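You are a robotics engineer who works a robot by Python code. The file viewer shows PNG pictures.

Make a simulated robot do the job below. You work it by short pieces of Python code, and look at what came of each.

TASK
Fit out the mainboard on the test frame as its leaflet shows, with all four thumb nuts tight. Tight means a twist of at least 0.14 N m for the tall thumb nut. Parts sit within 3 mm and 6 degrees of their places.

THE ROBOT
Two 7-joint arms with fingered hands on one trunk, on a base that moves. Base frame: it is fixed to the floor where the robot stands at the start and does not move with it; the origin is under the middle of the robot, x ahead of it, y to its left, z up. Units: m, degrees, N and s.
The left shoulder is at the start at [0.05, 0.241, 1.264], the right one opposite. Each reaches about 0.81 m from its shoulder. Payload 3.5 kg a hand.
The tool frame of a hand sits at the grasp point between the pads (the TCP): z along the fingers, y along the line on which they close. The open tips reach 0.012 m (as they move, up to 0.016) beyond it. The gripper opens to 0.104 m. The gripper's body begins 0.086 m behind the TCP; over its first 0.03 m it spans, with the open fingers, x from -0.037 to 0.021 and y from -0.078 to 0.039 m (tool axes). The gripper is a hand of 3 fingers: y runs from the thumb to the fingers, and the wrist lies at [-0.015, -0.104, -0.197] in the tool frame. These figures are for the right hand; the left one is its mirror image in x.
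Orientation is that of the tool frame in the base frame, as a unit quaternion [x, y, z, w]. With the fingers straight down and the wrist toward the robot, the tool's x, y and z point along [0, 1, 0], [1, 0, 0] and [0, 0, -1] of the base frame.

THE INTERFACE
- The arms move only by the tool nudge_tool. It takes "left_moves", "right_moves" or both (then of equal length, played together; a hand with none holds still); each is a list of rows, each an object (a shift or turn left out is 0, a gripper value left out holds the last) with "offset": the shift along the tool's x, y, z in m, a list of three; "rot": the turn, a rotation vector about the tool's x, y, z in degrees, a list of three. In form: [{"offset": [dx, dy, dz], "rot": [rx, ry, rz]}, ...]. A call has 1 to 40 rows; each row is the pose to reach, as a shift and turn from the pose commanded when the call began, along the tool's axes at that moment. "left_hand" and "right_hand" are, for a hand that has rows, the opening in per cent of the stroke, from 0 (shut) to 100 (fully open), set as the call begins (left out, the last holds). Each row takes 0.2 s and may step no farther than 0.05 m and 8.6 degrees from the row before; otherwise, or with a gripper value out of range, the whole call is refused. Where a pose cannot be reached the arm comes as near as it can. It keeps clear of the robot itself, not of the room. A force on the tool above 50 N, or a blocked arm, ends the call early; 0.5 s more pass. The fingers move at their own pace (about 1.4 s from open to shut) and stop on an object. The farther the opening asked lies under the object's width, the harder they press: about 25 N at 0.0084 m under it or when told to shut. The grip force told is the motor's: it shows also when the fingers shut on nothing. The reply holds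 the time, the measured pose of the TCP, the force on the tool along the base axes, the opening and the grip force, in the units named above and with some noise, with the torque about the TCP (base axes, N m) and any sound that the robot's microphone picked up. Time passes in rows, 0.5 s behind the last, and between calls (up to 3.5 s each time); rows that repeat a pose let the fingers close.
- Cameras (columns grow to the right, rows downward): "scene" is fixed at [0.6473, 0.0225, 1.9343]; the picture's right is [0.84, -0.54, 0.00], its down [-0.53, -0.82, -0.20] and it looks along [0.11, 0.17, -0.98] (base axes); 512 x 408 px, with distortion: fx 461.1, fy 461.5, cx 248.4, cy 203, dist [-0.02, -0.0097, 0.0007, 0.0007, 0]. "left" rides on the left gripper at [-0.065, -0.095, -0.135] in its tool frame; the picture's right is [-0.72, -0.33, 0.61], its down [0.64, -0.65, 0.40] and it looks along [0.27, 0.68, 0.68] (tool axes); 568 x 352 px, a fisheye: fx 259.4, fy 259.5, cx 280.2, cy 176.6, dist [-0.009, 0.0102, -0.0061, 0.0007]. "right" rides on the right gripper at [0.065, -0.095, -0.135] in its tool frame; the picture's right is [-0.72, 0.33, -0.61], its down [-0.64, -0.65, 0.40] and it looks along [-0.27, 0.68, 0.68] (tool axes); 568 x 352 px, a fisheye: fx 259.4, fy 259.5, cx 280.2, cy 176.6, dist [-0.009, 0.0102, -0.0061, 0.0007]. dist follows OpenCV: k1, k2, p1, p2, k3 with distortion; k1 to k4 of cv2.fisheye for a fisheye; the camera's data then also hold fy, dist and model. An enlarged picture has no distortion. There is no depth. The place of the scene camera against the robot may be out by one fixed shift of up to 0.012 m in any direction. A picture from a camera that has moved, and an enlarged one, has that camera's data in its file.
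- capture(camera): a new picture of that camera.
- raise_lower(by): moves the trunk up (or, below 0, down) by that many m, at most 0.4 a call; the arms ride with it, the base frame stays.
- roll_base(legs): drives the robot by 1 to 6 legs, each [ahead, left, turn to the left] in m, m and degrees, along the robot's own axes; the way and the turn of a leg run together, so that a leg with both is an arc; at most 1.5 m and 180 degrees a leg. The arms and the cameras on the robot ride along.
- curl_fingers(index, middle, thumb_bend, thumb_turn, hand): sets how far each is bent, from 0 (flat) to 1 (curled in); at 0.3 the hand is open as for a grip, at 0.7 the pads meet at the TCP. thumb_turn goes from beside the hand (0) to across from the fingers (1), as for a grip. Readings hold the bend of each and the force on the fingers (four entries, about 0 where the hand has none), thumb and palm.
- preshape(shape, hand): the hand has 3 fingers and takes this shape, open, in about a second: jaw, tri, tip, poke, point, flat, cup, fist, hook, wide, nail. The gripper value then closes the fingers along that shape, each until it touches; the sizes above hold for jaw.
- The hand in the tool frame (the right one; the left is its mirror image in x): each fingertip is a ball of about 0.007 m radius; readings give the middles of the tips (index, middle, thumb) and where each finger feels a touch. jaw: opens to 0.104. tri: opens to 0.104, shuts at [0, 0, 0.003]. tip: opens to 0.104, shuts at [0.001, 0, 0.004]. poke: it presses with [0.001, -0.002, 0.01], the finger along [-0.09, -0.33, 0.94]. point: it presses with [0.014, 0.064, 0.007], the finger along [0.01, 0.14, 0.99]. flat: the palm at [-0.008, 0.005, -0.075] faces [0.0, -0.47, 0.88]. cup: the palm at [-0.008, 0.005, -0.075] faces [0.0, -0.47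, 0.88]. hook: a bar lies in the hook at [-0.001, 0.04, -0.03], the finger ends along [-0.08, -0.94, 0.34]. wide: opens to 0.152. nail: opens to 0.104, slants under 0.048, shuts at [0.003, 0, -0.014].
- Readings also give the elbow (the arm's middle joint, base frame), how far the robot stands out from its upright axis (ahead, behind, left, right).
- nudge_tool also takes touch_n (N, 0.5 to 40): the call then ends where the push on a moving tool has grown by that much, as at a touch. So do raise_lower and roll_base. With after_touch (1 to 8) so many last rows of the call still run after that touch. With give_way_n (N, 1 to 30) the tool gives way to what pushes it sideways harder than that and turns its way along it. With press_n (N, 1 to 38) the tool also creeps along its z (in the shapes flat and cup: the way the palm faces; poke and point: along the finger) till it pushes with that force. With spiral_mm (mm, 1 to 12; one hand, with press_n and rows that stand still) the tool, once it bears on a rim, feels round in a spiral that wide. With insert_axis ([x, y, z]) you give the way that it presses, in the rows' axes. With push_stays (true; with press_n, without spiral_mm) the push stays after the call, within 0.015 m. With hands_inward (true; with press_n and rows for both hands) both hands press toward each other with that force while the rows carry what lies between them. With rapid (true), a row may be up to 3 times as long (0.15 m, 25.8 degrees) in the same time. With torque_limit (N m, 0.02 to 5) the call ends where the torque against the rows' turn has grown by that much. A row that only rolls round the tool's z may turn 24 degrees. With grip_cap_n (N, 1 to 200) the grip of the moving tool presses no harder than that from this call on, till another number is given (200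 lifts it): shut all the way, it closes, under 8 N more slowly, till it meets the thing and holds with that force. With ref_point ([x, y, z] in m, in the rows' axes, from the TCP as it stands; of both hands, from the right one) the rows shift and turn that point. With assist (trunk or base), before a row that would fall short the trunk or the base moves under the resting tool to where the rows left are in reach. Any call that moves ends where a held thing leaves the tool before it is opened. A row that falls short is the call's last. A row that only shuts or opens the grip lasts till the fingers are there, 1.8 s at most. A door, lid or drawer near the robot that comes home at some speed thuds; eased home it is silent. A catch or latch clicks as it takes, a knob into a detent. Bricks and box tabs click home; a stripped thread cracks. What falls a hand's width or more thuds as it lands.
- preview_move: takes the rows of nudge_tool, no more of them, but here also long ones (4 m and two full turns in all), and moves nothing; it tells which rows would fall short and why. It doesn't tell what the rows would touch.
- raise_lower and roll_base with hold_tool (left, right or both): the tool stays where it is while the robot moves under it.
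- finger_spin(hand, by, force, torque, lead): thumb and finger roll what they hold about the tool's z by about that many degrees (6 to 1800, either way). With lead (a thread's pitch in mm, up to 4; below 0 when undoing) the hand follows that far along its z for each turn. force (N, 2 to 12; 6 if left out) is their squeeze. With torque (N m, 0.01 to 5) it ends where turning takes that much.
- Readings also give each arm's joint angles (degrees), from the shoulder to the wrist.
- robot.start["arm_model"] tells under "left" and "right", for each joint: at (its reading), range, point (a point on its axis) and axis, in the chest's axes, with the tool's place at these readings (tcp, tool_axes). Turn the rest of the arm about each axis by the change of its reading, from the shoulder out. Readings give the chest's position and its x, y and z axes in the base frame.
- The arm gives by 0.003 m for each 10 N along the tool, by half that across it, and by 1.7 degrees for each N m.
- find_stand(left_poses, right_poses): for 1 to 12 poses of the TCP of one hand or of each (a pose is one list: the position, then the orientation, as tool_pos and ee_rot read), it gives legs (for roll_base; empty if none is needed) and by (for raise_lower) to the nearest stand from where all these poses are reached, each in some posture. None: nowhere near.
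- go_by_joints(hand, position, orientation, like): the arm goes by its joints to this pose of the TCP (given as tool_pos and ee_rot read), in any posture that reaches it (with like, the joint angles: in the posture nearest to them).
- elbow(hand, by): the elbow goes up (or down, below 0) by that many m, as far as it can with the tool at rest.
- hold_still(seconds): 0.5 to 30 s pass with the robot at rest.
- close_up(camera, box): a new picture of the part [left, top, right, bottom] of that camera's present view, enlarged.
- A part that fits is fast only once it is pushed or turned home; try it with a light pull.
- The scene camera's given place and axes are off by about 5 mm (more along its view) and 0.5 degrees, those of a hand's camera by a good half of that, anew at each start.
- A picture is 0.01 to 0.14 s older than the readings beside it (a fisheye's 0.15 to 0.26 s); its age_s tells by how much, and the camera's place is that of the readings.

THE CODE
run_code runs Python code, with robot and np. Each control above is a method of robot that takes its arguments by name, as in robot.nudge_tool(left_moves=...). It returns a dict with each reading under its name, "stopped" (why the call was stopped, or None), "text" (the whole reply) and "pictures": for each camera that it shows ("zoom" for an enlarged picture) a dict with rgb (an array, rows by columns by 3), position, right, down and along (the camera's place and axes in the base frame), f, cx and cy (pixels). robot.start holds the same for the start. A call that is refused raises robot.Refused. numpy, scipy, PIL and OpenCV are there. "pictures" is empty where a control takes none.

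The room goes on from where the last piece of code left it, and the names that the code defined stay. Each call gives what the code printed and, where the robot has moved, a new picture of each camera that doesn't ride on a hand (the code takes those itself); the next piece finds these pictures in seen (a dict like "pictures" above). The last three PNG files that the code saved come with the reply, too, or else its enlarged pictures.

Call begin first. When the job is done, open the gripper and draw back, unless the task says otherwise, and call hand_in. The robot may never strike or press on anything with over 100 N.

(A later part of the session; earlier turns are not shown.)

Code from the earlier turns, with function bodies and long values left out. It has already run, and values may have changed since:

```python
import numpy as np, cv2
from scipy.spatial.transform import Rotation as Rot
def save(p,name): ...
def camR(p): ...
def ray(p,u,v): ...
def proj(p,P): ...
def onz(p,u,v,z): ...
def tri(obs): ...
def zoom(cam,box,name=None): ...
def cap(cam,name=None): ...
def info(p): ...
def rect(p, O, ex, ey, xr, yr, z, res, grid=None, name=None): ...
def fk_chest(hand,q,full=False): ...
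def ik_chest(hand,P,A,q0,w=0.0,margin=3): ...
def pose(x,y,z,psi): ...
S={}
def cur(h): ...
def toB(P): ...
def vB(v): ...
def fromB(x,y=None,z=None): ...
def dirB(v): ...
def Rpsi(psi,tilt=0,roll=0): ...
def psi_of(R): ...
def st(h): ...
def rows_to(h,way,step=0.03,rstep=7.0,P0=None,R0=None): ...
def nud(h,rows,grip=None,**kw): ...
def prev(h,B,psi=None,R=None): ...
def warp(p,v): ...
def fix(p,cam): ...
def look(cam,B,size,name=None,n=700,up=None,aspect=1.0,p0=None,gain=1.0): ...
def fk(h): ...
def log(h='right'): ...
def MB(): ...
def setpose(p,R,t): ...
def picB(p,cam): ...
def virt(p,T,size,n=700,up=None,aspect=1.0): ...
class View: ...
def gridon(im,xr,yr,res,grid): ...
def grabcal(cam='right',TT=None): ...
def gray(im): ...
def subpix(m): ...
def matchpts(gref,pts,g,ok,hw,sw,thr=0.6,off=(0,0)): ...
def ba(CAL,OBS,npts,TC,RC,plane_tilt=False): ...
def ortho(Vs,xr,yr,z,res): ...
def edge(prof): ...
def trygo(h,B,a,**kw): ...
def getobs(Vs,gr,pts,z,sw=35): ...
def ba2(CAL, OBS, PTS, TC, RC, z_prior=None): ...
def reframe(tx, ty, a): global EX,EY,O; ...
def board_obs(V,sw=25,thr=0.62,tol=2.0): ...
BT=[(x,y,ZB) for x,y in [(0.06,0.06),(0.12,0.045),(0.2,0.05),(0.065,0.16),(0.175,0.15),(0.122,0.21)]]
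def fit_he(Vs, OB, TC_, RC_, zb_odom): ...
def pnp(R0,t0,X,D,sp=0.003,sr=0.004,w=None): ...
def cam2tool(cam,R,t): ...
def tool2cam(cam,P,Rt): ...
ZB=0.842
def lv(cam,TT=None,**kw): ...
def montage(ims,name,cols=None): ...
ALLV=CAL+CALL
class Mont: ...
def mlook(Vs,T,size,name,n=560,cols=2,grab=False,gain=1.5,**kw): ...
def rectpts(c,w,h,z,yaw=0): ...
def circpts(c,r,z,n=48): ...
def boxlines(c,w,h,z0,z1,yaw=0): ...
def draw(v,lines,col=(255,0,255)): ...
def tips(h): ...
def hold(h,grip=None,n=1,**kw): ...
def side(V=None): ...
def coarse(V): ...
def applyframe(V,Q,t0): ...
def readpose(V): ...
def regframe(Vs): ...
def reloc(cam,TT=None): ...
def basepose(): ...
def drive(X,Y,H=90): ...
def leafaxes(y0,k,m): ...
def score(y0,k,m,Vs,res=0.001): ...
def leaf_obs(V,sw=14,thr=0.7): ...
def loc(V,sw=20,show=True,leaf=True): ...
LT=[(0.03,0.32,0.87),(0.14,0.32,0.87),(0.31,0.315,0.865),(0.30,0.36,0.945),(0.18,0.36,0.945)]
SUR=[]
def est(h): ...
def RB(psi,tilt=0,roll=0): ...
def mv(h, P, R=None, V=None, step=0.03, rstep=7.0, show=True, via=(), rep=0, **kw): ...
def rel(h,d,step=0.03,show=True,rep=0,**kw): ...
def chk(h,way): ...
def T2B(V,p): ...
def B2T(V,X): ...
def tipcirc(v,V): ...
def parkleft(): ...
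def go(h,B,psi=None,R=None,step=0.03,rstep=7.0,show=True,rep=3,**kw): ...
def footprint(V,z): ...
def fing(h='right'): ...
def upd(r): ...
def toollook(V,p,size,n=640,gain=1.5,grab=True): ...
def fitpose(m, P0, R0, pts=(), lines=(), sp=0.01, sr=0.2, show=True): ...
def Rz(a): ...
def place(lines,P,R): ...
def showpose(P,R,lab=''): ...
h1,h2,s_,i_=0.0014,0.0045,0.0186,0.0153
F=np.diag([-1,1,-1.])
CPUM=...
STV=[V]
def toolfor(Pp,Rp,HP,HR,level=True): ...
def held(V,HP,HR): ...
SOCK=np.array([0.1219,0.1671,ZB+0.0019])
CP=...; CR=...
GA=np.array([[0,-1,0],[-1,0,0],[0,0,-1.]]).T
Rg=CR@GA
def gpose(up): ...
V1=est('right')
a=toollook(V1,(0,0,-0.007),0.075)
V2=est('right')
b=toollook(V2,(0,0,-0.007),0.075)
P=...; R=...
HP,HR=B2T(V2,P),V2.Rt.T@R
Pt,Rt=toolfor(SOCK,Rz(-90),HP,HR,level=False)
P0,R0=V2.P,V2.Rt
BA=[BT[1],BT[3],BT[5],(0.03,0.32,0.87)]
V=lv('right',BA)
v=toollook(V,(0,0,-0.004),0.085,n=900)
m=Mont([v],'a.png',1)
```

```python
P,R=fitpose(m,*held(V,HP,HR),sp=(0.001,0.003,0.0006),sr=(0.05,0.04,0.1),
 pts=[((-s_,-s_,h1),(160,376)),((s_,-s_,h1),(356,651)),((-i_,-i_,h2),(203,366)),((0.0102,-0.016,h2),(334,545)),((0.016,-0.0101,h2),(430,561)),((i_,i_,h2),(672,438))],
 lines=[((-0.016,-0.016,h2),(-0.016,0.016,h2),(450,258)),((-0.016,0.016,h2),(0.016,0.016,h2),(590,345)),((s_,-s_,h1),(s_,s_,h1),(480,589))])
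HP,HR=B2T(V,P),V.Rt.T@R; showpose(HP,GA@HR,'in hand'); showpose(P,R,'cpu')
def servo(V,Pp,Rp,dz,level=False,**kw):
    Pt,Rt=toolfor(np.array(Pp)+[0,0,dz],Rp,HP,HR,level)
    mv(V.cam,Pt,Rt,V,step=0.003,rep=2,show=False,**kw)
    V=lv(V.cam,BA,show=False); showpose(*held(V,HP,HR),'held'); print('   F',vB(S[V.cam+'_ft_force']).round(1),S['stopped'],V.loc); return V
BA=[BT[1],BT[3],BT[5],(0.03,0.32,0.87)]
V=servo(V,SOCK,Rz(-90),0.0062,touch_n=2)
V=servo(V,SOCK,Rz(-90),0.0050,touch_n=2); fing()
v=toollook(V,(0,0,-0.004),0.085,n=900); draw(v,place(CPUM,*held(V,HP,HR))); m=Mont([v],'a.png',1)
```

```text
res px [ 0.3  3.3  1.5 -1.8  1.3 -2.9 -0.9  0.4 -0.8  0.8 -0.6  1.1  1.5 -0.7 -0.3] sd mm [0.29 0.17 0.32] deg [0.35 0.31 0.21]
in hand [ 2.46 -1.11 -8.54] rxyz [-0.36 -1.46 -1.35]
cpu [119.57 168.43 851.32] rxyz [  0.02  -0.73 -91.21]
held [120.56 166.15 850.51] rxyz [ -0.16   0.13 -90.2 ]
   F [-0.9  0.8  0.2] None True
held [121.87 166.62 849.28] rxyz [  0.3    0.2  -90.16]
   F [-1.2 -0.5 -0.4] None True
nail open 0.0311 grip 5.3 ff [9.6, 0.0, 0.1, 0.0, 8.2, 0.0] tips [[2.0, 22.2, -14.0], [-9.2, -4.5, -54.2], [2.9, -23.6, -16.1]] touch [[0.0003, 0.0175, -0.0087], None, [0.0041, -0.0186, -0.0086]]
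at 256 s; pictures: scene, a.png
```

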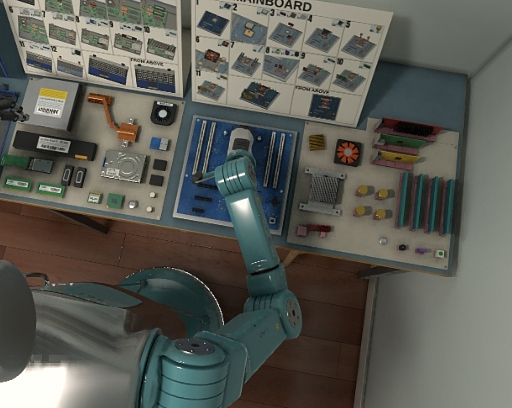

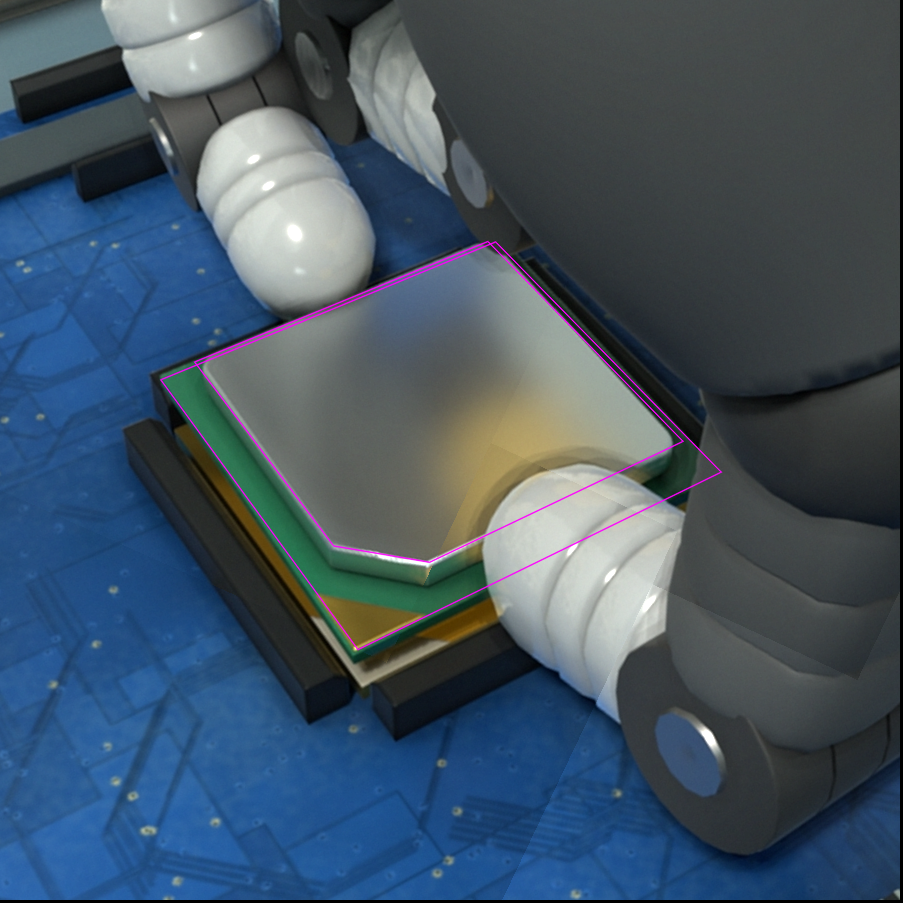

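```python
hold('right',n=3,press_n=1.2); st('right')
V=lv('right',BA,show=False); showpose(*held(V,HP,HR),'held')
P,_=held(V,HP,HR)
if np.linalg.norm((P-SOCK)[:2])<0.0009:
    hold('right',43,n=3); fing()
    rel('right',(0,0,0.04),step=0.01,rep=2)
    V=lv('right',BA)
v=V.look(SOCK,0.07,n=900,gain=1.5); draw(v,place(CPUM,SOCK,Rz(-90))); save(v,'a.png')
```

```text
right B [125.2 167.9 840.8] psi 91.2 z [ 0.01  0.03 -1.  ] F [ 0.1 -0.6  1.8] T [-0.06 -0.03  0.  ] open 0.031 grip 6.0 q [20, 24, -25, 100, 10, -68, 28] elb [ 254. -192.  997.] stop None
held [121.55 166.86 849.16] rxyz [  0.28   0.25 -90.15]
nail open 0.0445 grip 0.0 ff [0.1, 0.1, 0.0, 0.1, 0.0, 0.0] tips [[1.3, 29.1, -14.3], [-9.7, -3.9, -46.8], [0.6, -29.7, -14.7]] touch None
right B [124.7 167.8 880. ] psi 91.2 z [ 0.01   0.028 -1.   ] F [ 0.   0.  -0.8] T [ 0.    0.   -0.01] open 0.0441 grip 0.0 q [22, 25, -24, 106, 13, -76, 28] elb [ 263. -183. 1004.] stop None
loc right [141, 50] rms 0.21 sd [0.11 0.08 0.15] tcp [124.51 167.96 880.54] vs read [-0.2  0.2  0.5] rot [ 0.05 -0.04 -0.14]
at 260 s; pictures: scene, a.png
```

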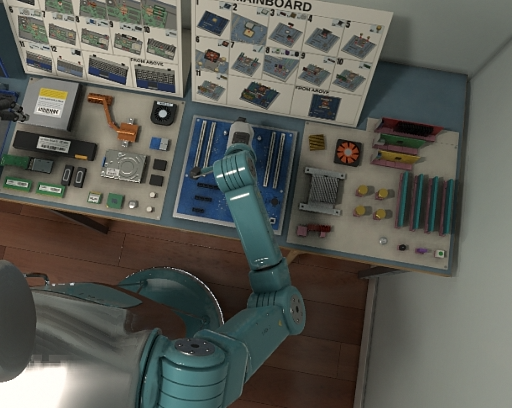

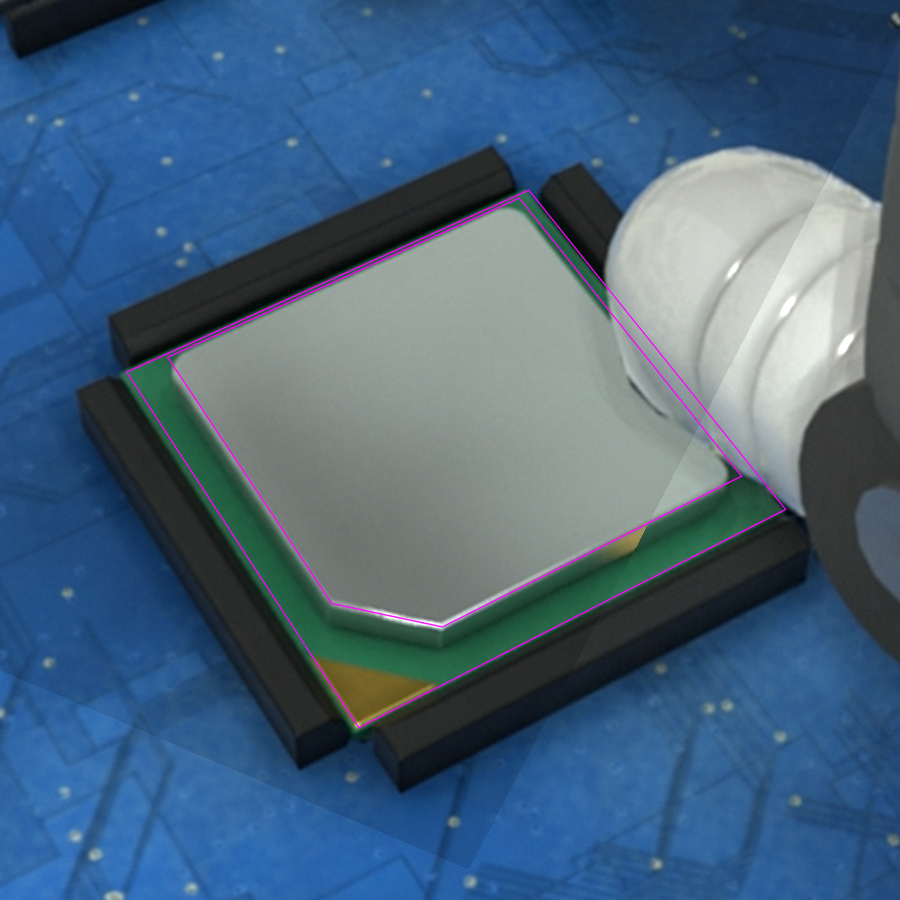

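```python
go('right',(0.122,0.167,0.89),90)
upd(robot.preshape(shape='tip',hand='right')); hold('right',3,grip_cap_n=5); fing()
go('right',(0.122,0.167,0.864),90,step=0.008,touch_n=3)
r=hold('right',n=8,press_n=8); st('right'); fing(); print(r['text'][:100])
rel('right',(0,0,0.05),step=0.012,rep=1)
hold('right',100)
go('right',(0.2,0.14,0.93),90)
V=lv('right',BT); v=V.look(SOCK,0.07,n=700,gain=1.5); draw(v,place(CPUM,SOCK,Rz(-90))); save(v,'a.png')
```

```text
right B [122.7 168.  889.8] psi 90.1 z [-0.002 -0.001 -1.   ] F [ 0.2 -0.4 -0.1] T [-0.01  0.    0.02] open 0.0441 grip 0.0 q [23, 24, -23, 106, 14, -79, 28] elb [ 261. -176. 1007.] stop None
tip open 0.0048 grip 0.0 ff [0.1, 0.0, 0.0, 0.0, 0.0, 0.0] tips [[1.4, 8.1, 3.9], [-9.7, -3.9, -46.8], [0.5, -10.5, 2.7]] touch None
right B [121.7 167.2 864.7] psi 90.1 z [-0.002 -0.001 -1.   ] F [ 0.   0.1 -0.3] T [ 0.01 -0.03  0.02] open 0.0038 grip 0.0 q [22, 24, -24, 103, 12, -75, 28] elb [ 255. -183. 1001.] stop None
  >> heard: snap
right B [120.1 167.8 861. ] psi 90.2 z [-0.003  0.001 -1.   ] F [ 0.5 -0.7  7.8] T [-0.08  0.01  0.  ] open 0.0041 grip 0.0 q [21, 24, -24, 102, 12, -74, 28] elb [ 253. -182. 1000.] stop None
tip open 0.0041 grip 0.0 ff [1.7, 0.0, 0.0, 0.0, 6.1, 0.1] tips [[1.4, 8.1, 3.9], [-9.7, -3.9, -46.8], [-1.3, -10.0, 3.2]] touch [[0.0037, 0.0101, 0.0111], None, [0.0036, -0.0131, 0.0116]]
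time: 269.9
left_tool_pos: [0.396, 0.5544, 1.042]
left_ee_rot: [0.516, 0.856, 0.002, 0.001]
left_ft_
right B [120.5 167.5 906.1] psi 90.2 z [-0.003  0.001 -1.   ] F [-0.2 -0.3  0.3] T [ 0.01 -0.01  0.  ] open 0.0029 grip 0.0 q [24, 24, -22, 108, 14, -82, 28] elb [ 258. -170. 1007.] stop None
right B [201.9 138.2 932.9] psi 90.2 z [-0.003  0.001 -1.   ] F [0.4 0.5 0.2] T [-0.02 -0.05  0.  ] open 0.0924 grip 0.0 q [17, 36, -11, 116, 26, -82, 24] elb [ 314. -209. 1026.] stop None
loc right [469, 0] rms 0.18 sd [0.11 0.09 0.05] tcp [201.29 137.77 931.67] vs read [-0.3  0.4 -1.2] rot [-0.05 -0.01 -0.1 ]
at 284 s; pictures: scene, a.png
```

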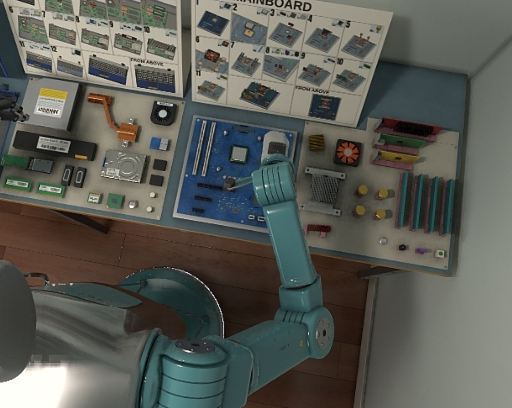

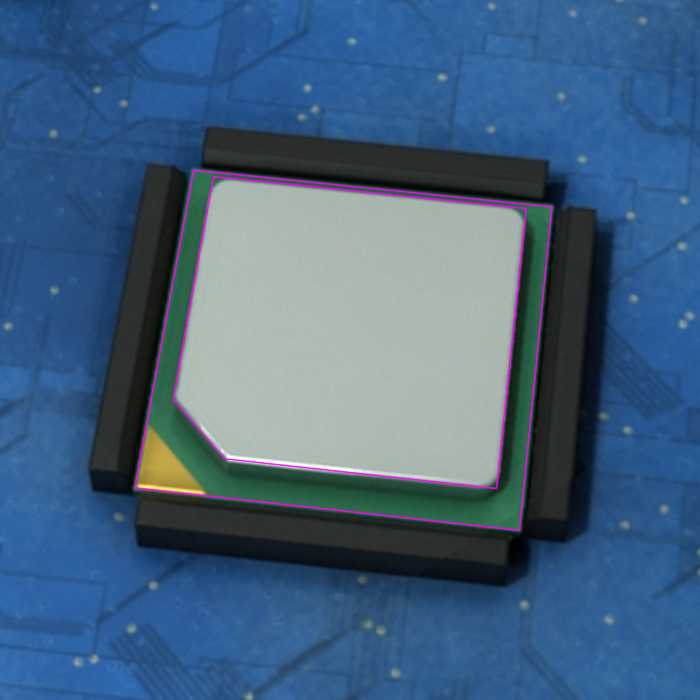

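```python
upd(robot.preshape(shape='jaw',hand='right'))
MA=[BT[1],BT[2],BT[4],LT[2]]
go('right',(0.33,0.07,0.93),75); V1=lv('right',MA); STV.append(V1)
for T in [(0.335,0.02,0.83),(0.30,0.232,0.83),(0.31,0.08,0.84),(0.36,0.14,0.84),(0.31,0.15,0.84),(0.36,0.08,0.84)]: V1.tile(T,0.09)
go('right',(0.40,0.17,0.94),120); V2=lv('right',MA); STV.append(V2)
for T in [(0.335,0.02,0.83),(0.30,0.232,0.83),(0.31,0.08,0.84),(0.36,0.14,0.84),(0.31,0.15,0.84),(0.36,0.08,0.84)]: V2.tile(T,0.09)
m=mlook([V1,V2,ALLV[10],SUR[0]],(0.335,0.02,0.83),0.09,'a.png',n=620,gain=1.8)
m2=mlook([V1,V2,ALLV[10],ALLV[9]],(0.30,0.232,0.83),0.075,'b.png',n=600,gain=1.6)
```

```text
right B [328.3  69.7 928.7] psi 74.9 z [ 0.  0. -1.] F [-0.4 -0.1  0.4] T [0.   0.   0.03] open 0.0979 grip 0.1 q [-6, 44, 13, 121, 31, -77, 28] elb [ 357. -299. 1047.] stop None
loc right [262, 70] rms 0.29 sd [0.1  0.09 0.15] tcp [328.55  70.63 927.43] vs read [ 0.1 -0.1 -0.8] rot [-0.03  0.12 -0.17]
right B [400.  170.6 939.9] psi 119.8 z [ 0.008 -0.004 -1.   ] F [-0.1  0.4  0.1] T [-0.01 -0.03 -0.02] open 0.0979 grip 0.1 q [32, 52, -5, 70, 74, -72, -44] elb [ 384. -176. 1106.] stop None
loc right [282, 151] rms 0.28 sd [0.08 0.11 0.08] tcp [400.12 170.46 940.  ] vs read [-0.2  0.3 -0.2] rot [-0.01 -0.02 -0.09]
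at 305 s; pictures: scene, a.png, b.png
```

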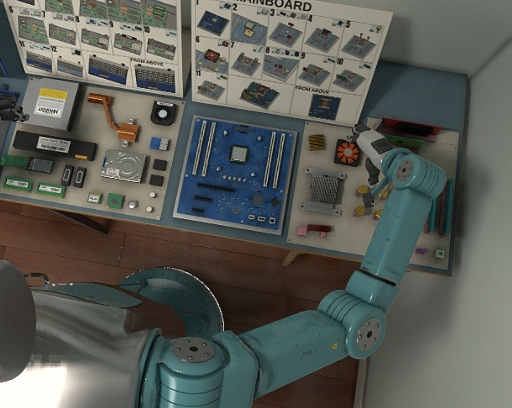

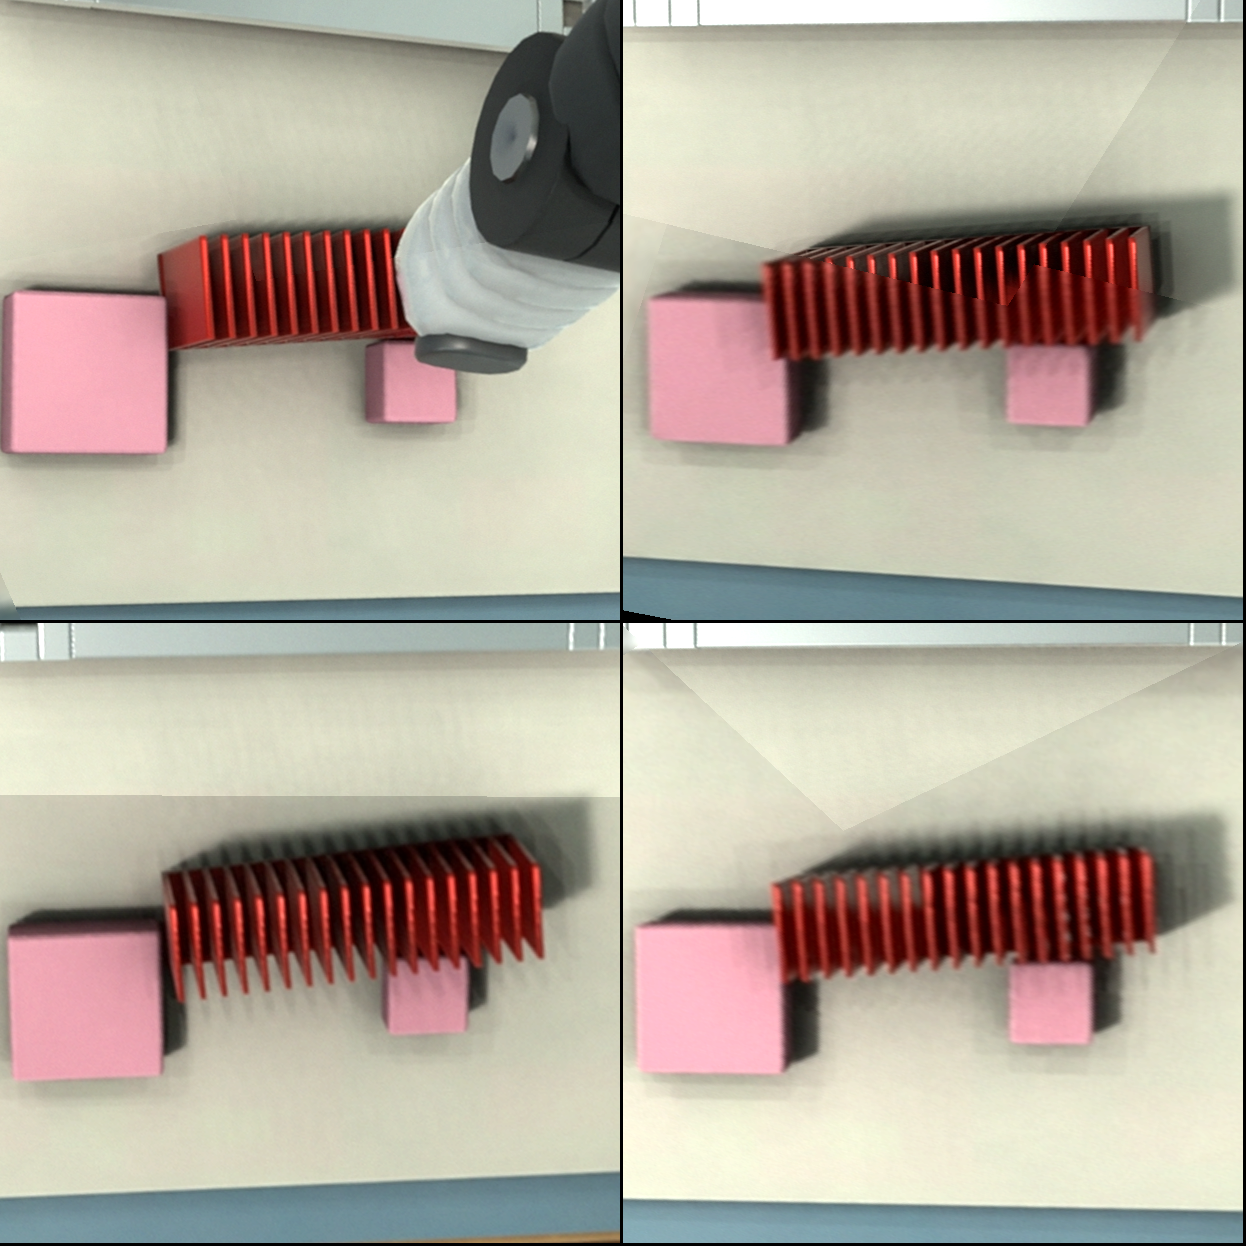

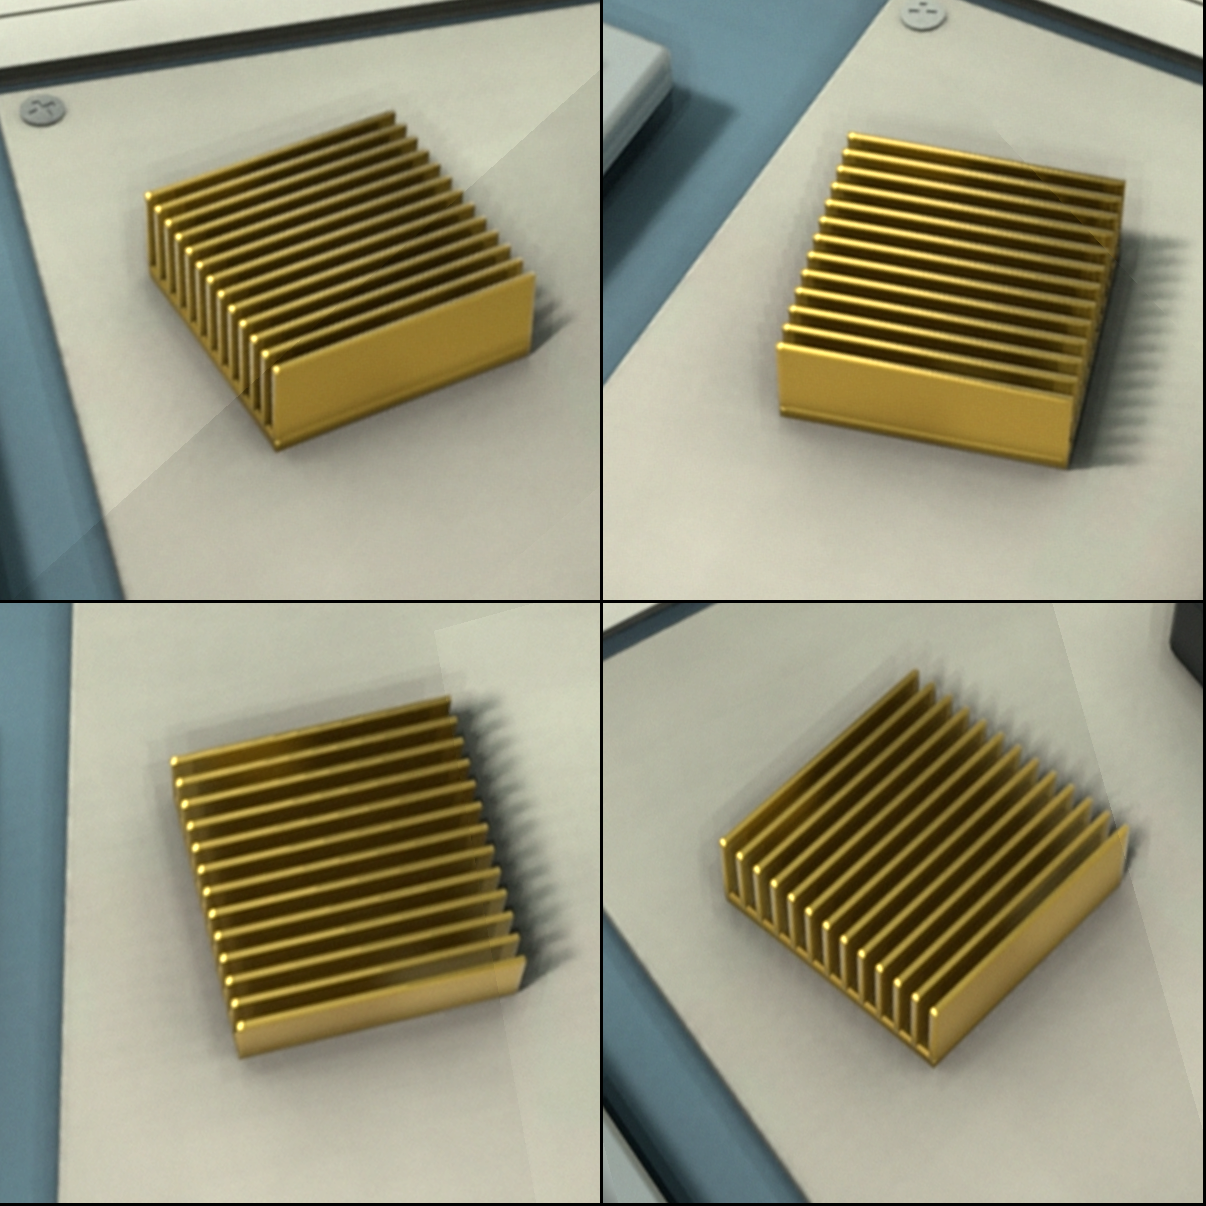

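```python
a=m.tri((204,237),(766,263),(172,906),(776,885),lab='vrm top BL')
b=m.tri((210,339),(775,358),(182,1000),(786,982),lab='vrm top FL')
c=m.tri((1133,240),(537,866),(1148,852),lab='vrm top BR')
d=m.tri((1140,339),(542,957),(1154,952),lab='vrm top FR')
print((a+b+c+d)/4,np.linalg.norm(c-a),np.linalg.norm(a-b),np.degrees(np.arctan2((c+d-a-b)[1],(c+d-a-b)[0])))
m.tri((158,256),(163,873),lab='vrm base BL')
m.tri((456,421),(1088,426),(466,1030),(1090,1043),lab='small block top FR')
m.tri((165,452),(788,444),(162,1074),(784,1073),lab='big block top FR')
a=m2.tri((149,194),(852,135),(175,760),(723,841),lab='gold top BL')
b=m2.tri((276,369),(780,346),(240,1025),(934,1012),lab='gold top FL')
c=m2.tri((393,112),(1124,182),(449,697),(916,671),lab='gold top BR')
d=m2.tri((534,274),(1073,398),(524,958),(1127,828),lab='gold top FR')
print((a+b+c+d)/4,np.linalg.norm(c-a),np.linalg.norm(a-b),np.degrees(np.arctan2((c+d-a-b)[1],(c+d-a-b)[0])))
m2.tri((277,450),(781,416),(240,1057),(934,1067),lab='gold base FL')
m2.tri((42,110),(922,14),lab='screw')
ALLV[4].top((0.085,0.16),(0.215,0.252),ZB+0.0015,0.00007,'a.png',0.005,gain=1.8)
ALLV[20].top((0.16,0.245),(0.005,0.095),ZB+0.001,0.00008,'b.png',0.005,gain=1.6)
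```

```text
vrm top BL [314.3   27.7  843.18] h 1.2 [0.1 0.2 0.3 0.1]
vrm top FL [315.45  14.09 842.82] h 0.8 [0.2 0.3 0.2 0.2]
vrm top BR [365.51  32.22 843.44] h 1.4 [0.2 0.1 0.1]
vrm top FR [366.58  18.72 842.86] h 0.9 [0.1 0.2 0.1]
[0.3405 0.0232 0.8431] 0.05140745747197647 0.01365997310696318 5.105200479070502
vrm base BL [314.26  27.69 822.69] h -19.3 [0. 0.]
small block top FR [358.05   4.26 830.88] h -11.1 [0.1 0.2 0.4 0.2]
big block top FR [313.14  -0.78 830.55] h -11.4 [0.1 0.1 0.2 0. ]
gold top BL [284.33 248.35 836.8 ] h -5.2 [0.1 0.  0.1 0.2]
gold top FL [292.68 214.11 836.59] h -5.4 [0.1 0.  0.1 0.1]
gold top BR [318.66 256.98 836.61] h -5.4 [0.1 0.1 0.1 0.2]
gold top FR [327.24 222.68 836.63] h -5.4 [0.1 0.3 0.1 0.4]
[0.3057 0.2355 0.8367] 0.03539841700610871 0.03525012649279613 14.018567558162697
gold base FL [292.59 213.71 823.1 ] h -18.9 [0.2 0.1 0.2 0.2]
screw [276.16 284.44 823.5 ] h -18.5 [0. 0.]
at 305 s; pictures: a.png, b.png
```

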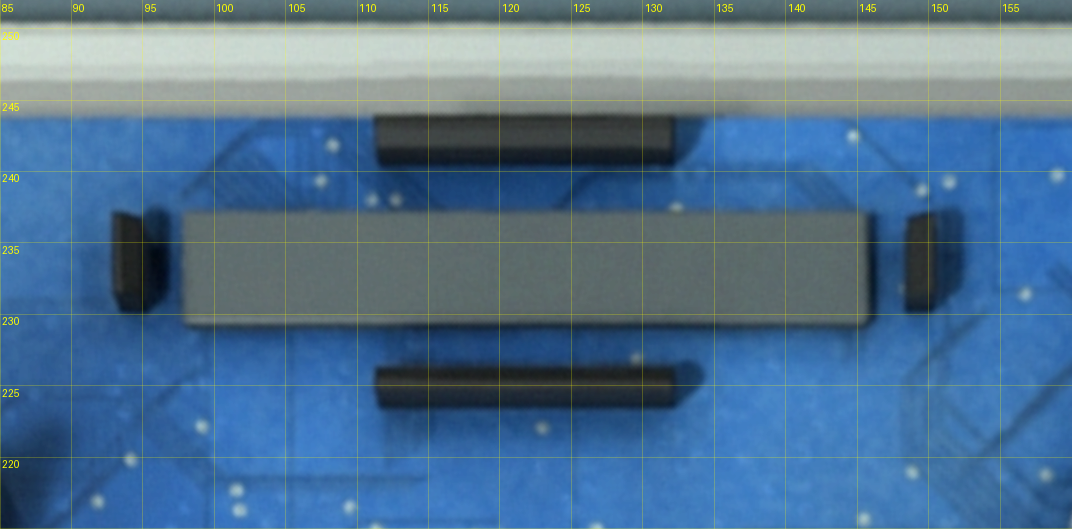

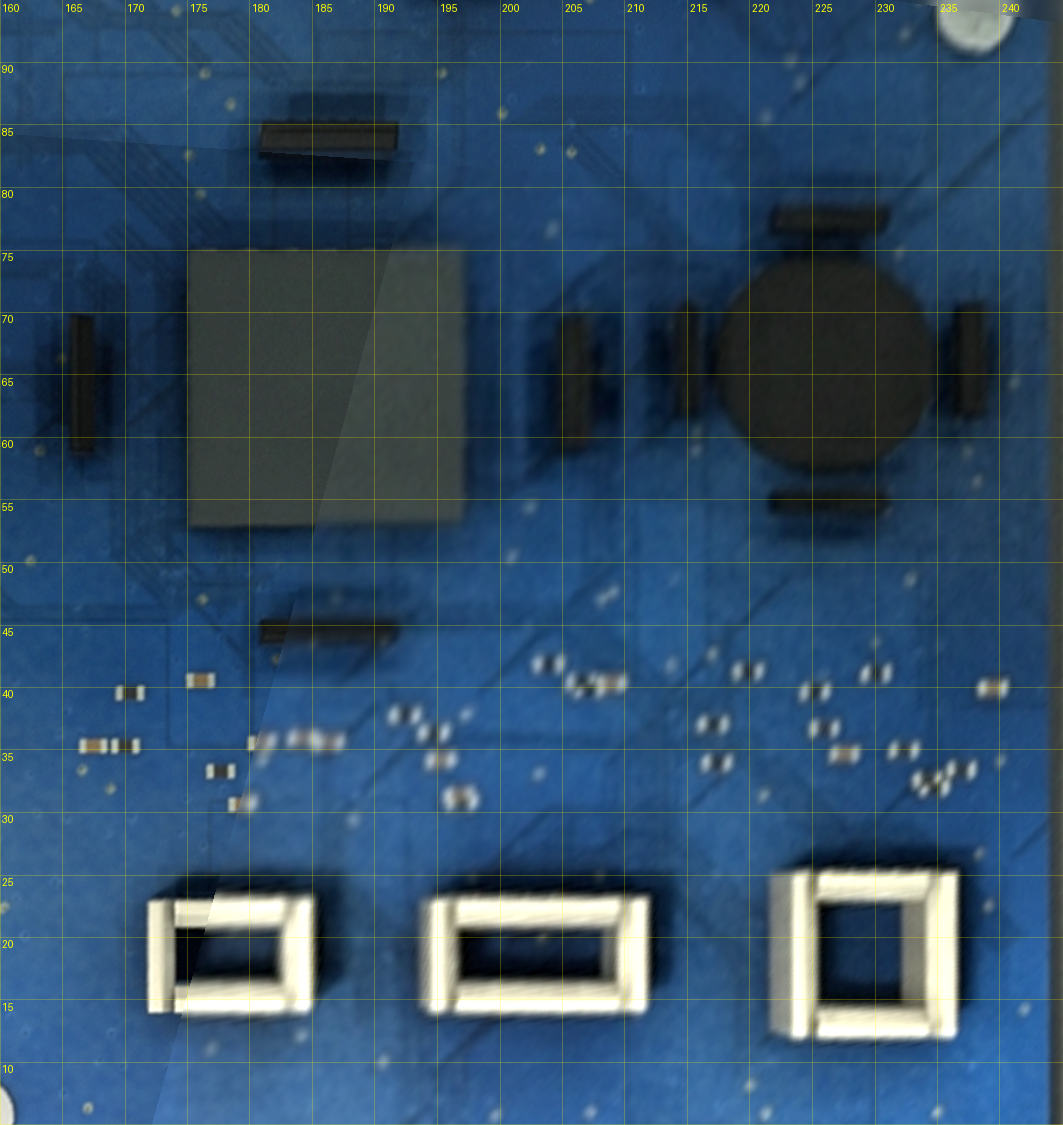

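```python
src=r'''
def approach(h,P,R,TT,hover=0.035,tol=0.0007,dirn=None):
    P=np.array(P,float); up=np.array([0,0,1.]) if dirn is None else dirn
    mv(h,P+up*hover,R,step=0.02,rep=3,show=False)
    V=lv(h,TT,show=False); STV.append(V) if V.loc else None
    mv(h,P+up*min(0.012,hover/2),R,V,step=0.006,rep=2,touch_n=3,show=False)
    if S['stopped']: st(h); return lv(h,TT)
    V=lv(h,TT,show=False)
    mv(h,P,R,V,step=0.004,rep=2,touch_n=3,show=False)
    for i in range(3):
        V=lv(h,TT,show=False); e=V.P-P; print('err',(e*1000).round(1),V.loc,S['stopped'])
        if S['stopped'] or np.abs(e).max()<tol or i==2: break
        mv(h,P,R,V,step=0.003,rep=2,touch_n=3,show=False)
    st(h); return V
def servo(V,Pp,Rp,dz,level=False,**kw):
    Pt,Rt=toolfor(np.array(Pp)+[0,0,dz],Rp,HP,HR,level)
    kw.setdefault('step',0.003)
    mv(V.cam,Pt,Rt,V,rep=2,show=False,**kw)
    V=lv(V.cam,BA,show=False); P,R=held(V,HP,HR)
    print('held err',((P-Pp)*1000).round(2),'rot',np.degrees(Rot.from_matrix(R@Rp.T).as_rotvec()).round(2),'F',vB(S[V.cam+'_ft_force']).round(1),S['stopped'],V.loc); return V
'''
open('lib15.py','w').write(src); exec(src)
ZM=0.823
VP=np.array([0.3405,0.0232,ZM]); VRr=Rz(5.1); VM=boxlines((0,0),0.052,0.014,0,0.020)
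hold('right',28,grip_cap_n=12)
go('right',(0.34,0.05,0.90),95)
Pg=VP+VRr@np.array([-0.003,0.0003,0]); Pg[2]=0.840
V=approach('right',Pg,RB(95.1),MA); fing()
v=toollook(V,(0,0,0.005),0.09,n=800); draw(v,place(VM,VP,VRr)); save(v,'a.png')
```

```text
right B [338.2  51.3 901.5] psi 95.1 z [-0.003 -0.003 -1.   ] F [-0.4 -0.4  0.2] T [ 0.01 -0.02 -0.02] open 0.0292 grip 0.0 q [-16, 50, 18, 115, 50, -62, 4] elb [ 379. -328. 1078.] stop None
err [ 0.7 -0.  -0.7] True None
err [-0.8 -0.2 -0.1] True None
err [ 0.4 -1.2  0.1] True None
right B [338.8  23.2 841.2] psi 95.2 z [-0.    -0.004 -1.   ] F [ 0.8 -0.  -0.2] T [0.01 0.01 0.02] open 0.0292 grip 0.0 q [-22, 44, 16, 111, 47, -53, -2] elb [ 361. -359. 1061.] stop None
jaw open 0.0292 grip 0.0 ff [0.0, 0.0, 0.1, 0.0, 0.0, 0.0] tips [[6.2, 21.9, 5.1], [-10.6, 21.8, 4.4], [0.0, -23.1, 3.0]] touch None
at 317 s; pictures: scene, a.png
```

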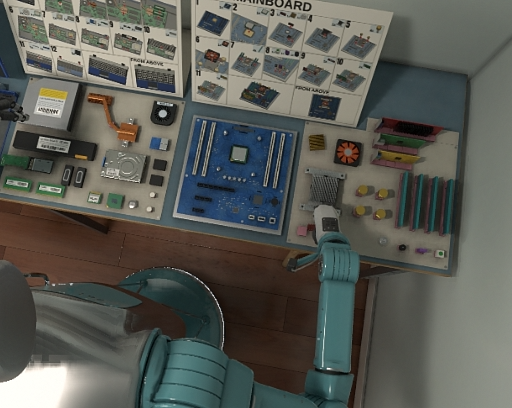

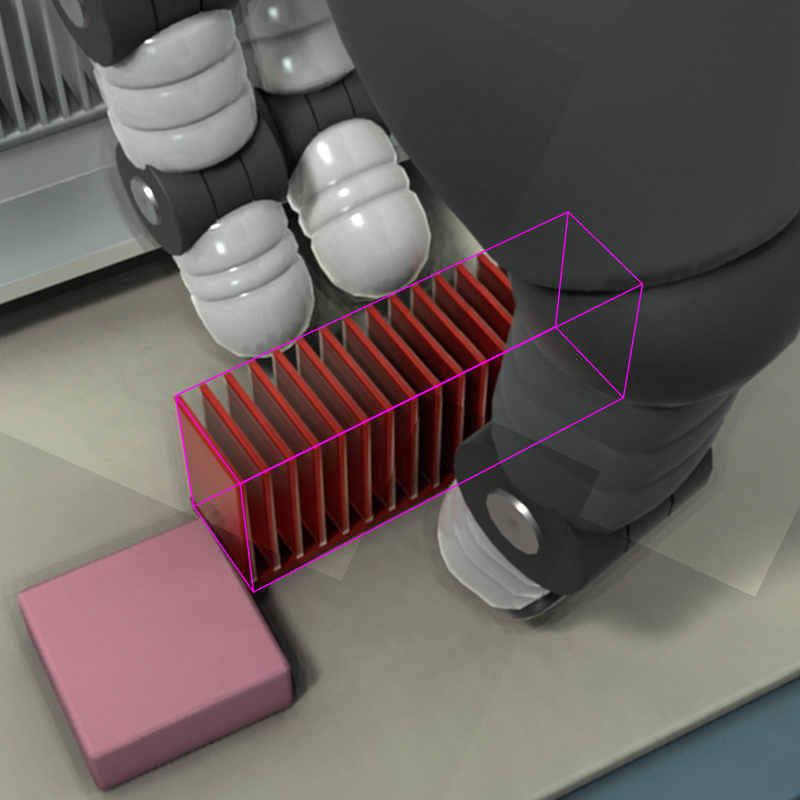

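```python
hold('right',0,n=4,grip_cap_n=12); st('right'); fing()
Vg=lv('right',MA); HP,HR=B2T(Vg,VP),Vg.Rt.T@VRr; showpose(HP,F@HR)
a=toollook(Vg,(0,0,0.005),0.075); draw(a,place(VM,*held(Vg,HP,HR)))
rel('right',(0,0,0.07),step=0.012,rep=1); fing()
V=est('right'); b=toollook(V,(0,0,0.005),0.075); draw(b,place(VM,*held(V,HP,HR)))
m=Mont([a,b],'a.png')
```

```text
right B [338.6  23.3 841.1] psi 95.2 z [-0.    -0.004 -1.   ] F [-0.3  0.7  0.7] T [0.   0.01 0.  ] open 0.0102 grip 12.1 q [-22, 44, 16, 111, 47, -53, -2] elb [ 361. -359. 1061.] stop None
jaw open 0.0102 grip 12.1 ff [8.1, 3.2, 0.1, 0.0, 10.7, 0.1] tips [[6.2, 11.0, 3.8], [-10.8, 12.5, 2.8], [-0.2, -13.1, 3.6]] touch [[0.0062, 0.0057, 0.0035], [-0.0125, 0.0066, 0.0031], [0.0, -0.008, 0.0038]]
loc right [224, 88] rms 0.12 sd [0.07 0.04 0.1 ] tcp [337.4   22.48 840.11] vs read [-1.1 -0.2 -0.7] rot [-0.12  0.06 -0.03]
 [-3.15  0.49 17.1 ] rxyz [ 0.19  0.02 -0.13]
right B [336.3  22.2 909.2] psi 95.2 z [-0.    -0.004 -1.   ] F [ 0.5  0.5 -0.4] T [-0.02 -0.02  0.01] open 0.0101 grip 11.9 q [-24, 48, 25, 120, 51, -62, 4] elb [ 378. -360. 1084.] stop None
jaw open 0.0101 grip 11.9 ff [7.9, 3.1, 0.0, 0.0, 11.0, 0.0] tips [[6.2, 11.0, 3.8], [-10.8, 12.5, 2.8], [-0.2, -13.1, 3.6]] touch [[0.006, 0.0057, 0.0025], [-0.0116, 0.0073, 0.003], [0.0008, -0.0074, 0.0037]]
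at 320 s; pictures: scene, a.png
```

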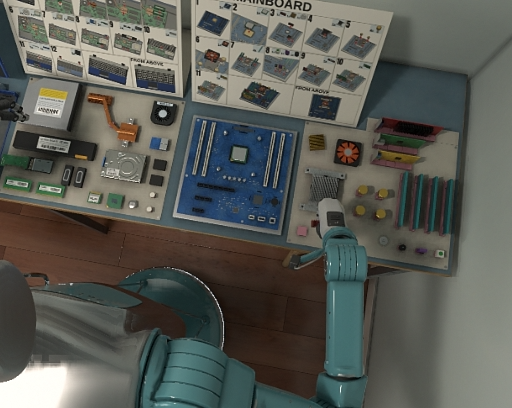

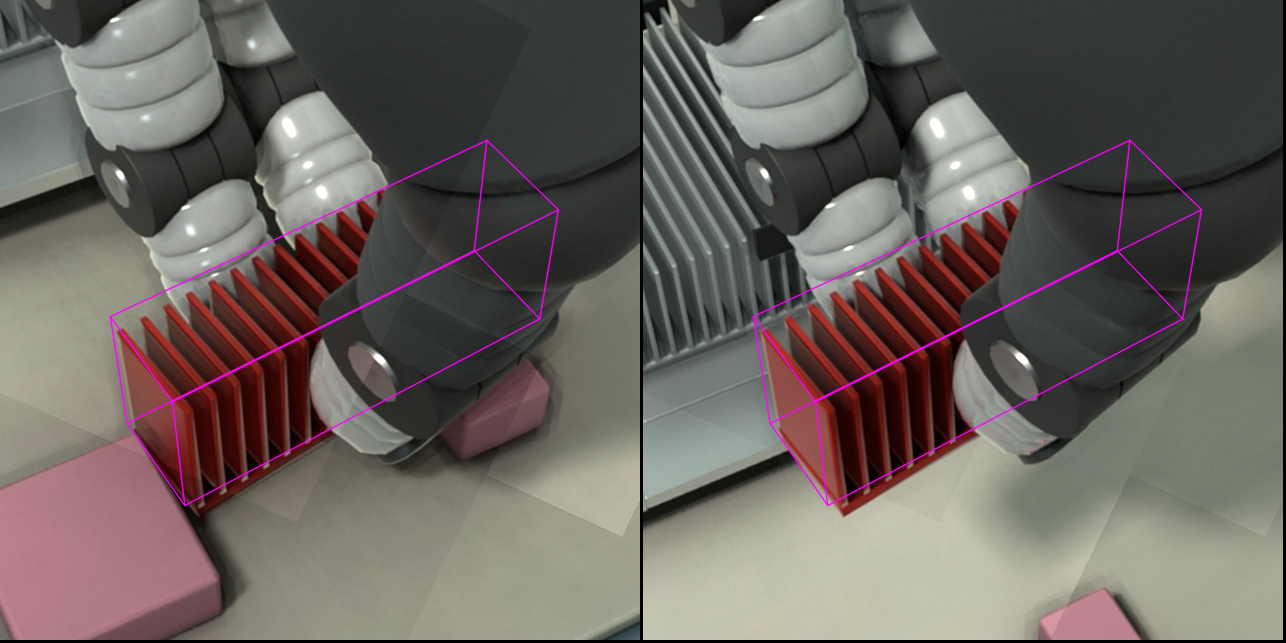

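```python
VSEAT=np.array([0.1218,0.2333,ZB+0.0014])
go('right',(0.14,0.19,0.92),88,step=0.025)
BA=[BT[3],BT[4],(0.03,0.32,0.87),(0.1,0.32,0.87)]
V=lv('right',BA)
v=toollook(V,(0.008,0,0.005),0.06,n=1000,gain=1.9); m=Mont([v],'a.png',1)
```

```text
right B [141.4 189.2 919.7] psi 87.7 z [ 0.002  0.005 -1.   ] F [ 0.3 -0.8  0.9] T [ 0.01 -0.01  0.01] open 0.0101 grip 12.1 q [28, 25, -21, 104, 16, -83, 27] elb [ 261. -153. 1018.] stop None
loc right [193, 88] rms 0.19 sd [0.12 0.09 0.09] tcp [141.28 190.12 920.74] vs read [-0.6  0.4  0.5] rot [-0.12  0.06 -0.  ]
at 323 s; pictures: scene, a.png
```

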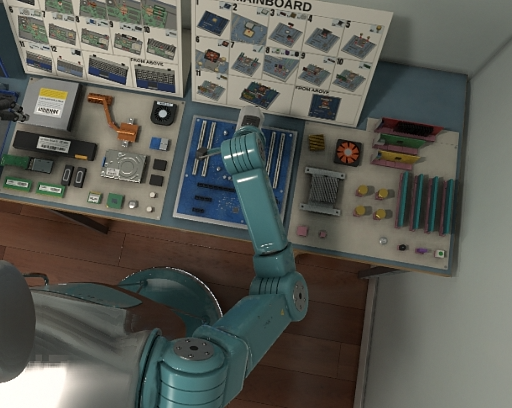

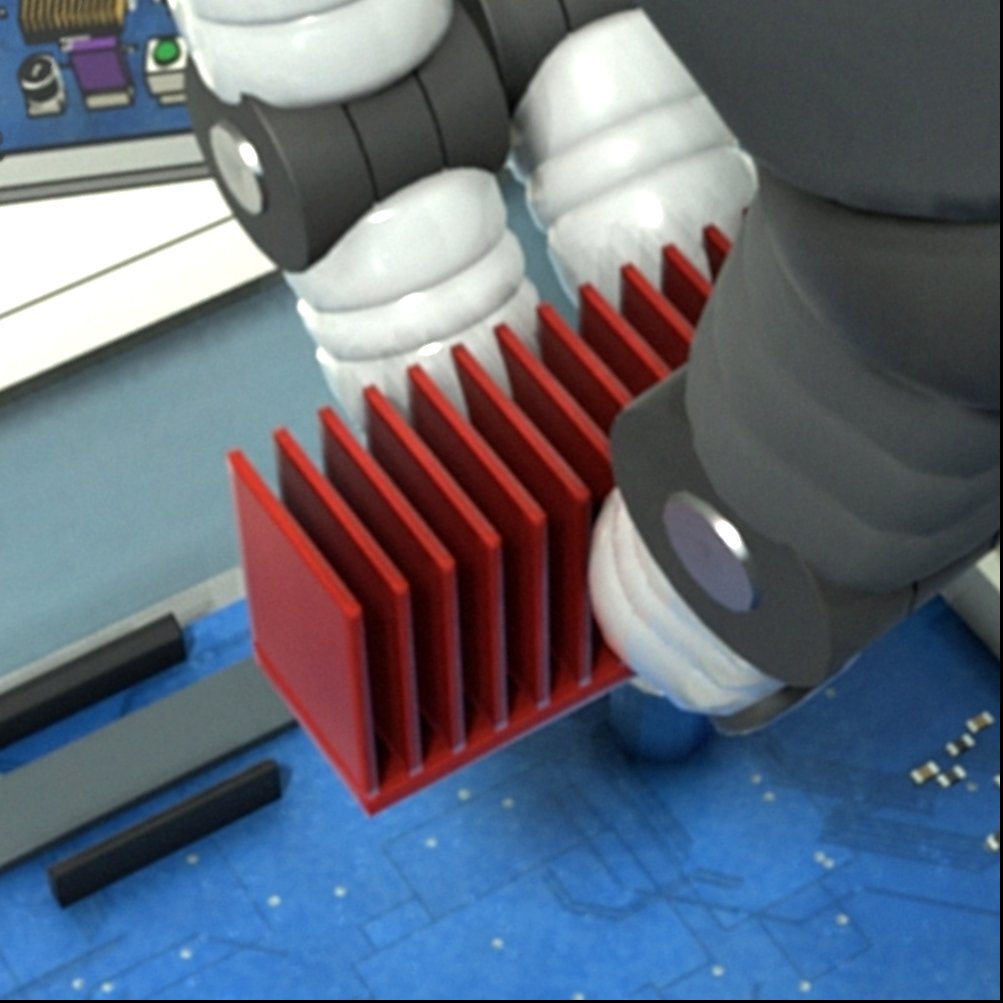

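```python
fx=lambda i:-0.0256+0.003012*i
P,R=fitpose(m,*held(V,HP,HR),sp=(0.0007,0.003,0.0005),sr=(0.03,0.02,0.2),
 pts=[((fx(0),0.0068,0.0198),(234,455)),((fx(5),0.0068,0.0198),(459,349)),((fx(11),0.0068,0.0198),(711,229)),((fx(0),-0.0068,0.0198),(354,610)),((fx(5),-0.0068,0.0198),(582,497)),((-0.026,-0.007,0),(370,816)),((-0.026,0.007,0),(256,659))],
 lines=[((-0.026,-0.007,0),(0.026,-0.007,0),(600,694))])
HP,HR=B2T(V,P),V.Rt.T@R; showpose(HP,F@HR,'in hand')
I3=np.eye(3)
V=servo(V,VSEAT,I3,0.025,step=0.015)
V=servo(V,VSEAT,I3,0.007,step=0.006,touch_n=2)
V=servo(V,VSEAT,I3,0.0045,touch_n=2)
v=toollook(V,(0.005,0,0.012),0.075,n=900,gain=1.9); draw(v,place(VM,*held(V,HP,HR))); draw(v,place(VM[:1],VSEAT,I3),(0,255,0)); save(v,'a.png')
```

```text
res px [ 1.2 -1.3 -0.9 -0.7 -1.   0.1 -0.4  1.3  0.9 -0.3 -0.9  0.3  0.5 -0.1 -0.8] sd mm [0.12 0.19 0.27] deg [0.23 0.21 0.18]
in hand [-3.71 -0.7  17.15] rxyz [-1.1  -0.82  2.28]
held err [ 0.53 -0.16 24.22] rot [-0.18 -0.32  0.08] F [ 0.3  0.3 -0.3] None True
held err [0.31 0.96 8.57] rot [-0.17  0.17  0.04] F [-0.  -0.1 -0.1] None True
held err [-1.01  0.62  3.15] rot [0.22 0.26 0.06] F [ 0.4 -1.2  0.5] None True
at 326 s; pictures: scene, a.png
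```

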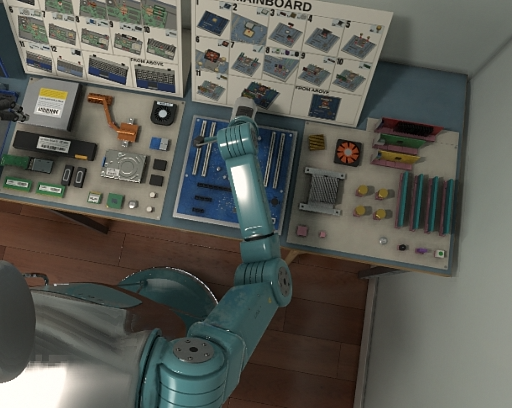

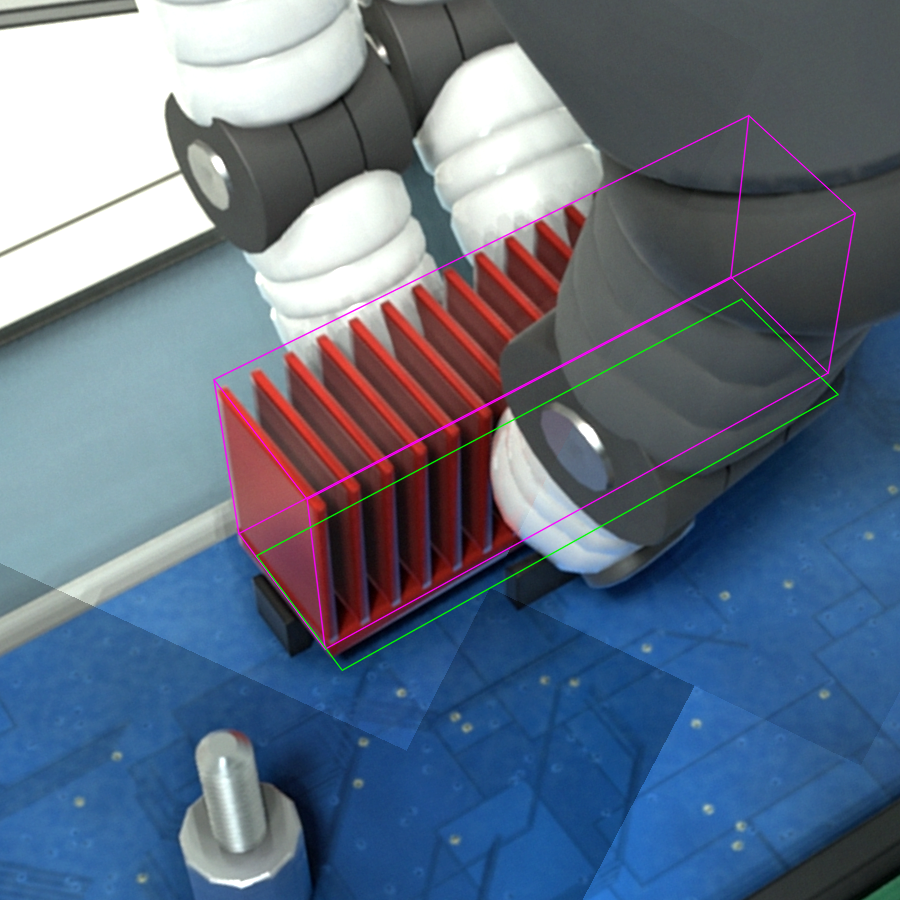

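```python
HP=HP+np.array([0,-0.0006,0])
V=servo(V,VSEAT,I3,0.003,touch_n=2)
r=hold('right',n=8,press_n=4); st('right')
V=lv('right',BA,show=False); print((held(V,HP,HR)[0]-VSEAT)*1000)
v=toollook(V,(0.005,0,0.012),0.075,n=900,gain=1.9); draw(v,place(VM,VSEAT,I3),(0,255,0)); save(v,'a.png')
```

```text
held err [0.35 0.01 3.15] rot [-0.09 -0.31  0.04] F [ 0.  -0.6  1. ] None True
  >> heard: snap
right B [118.7 234.3 860.3] psi 87.8 z [-0.012  0.017 -1.   ] F [ 1.  -1.8  3.6] T [ 0.01 -0.02 -0.02] open 0.0095 grip 12.3 q [32, 18, -25, 86, 11, -68, 26] elb [ 229. -136. 1017.] stop None
[ 0.5263 -0.3173  0.515 ]
at 329 s; pictures: scene, a.png
```

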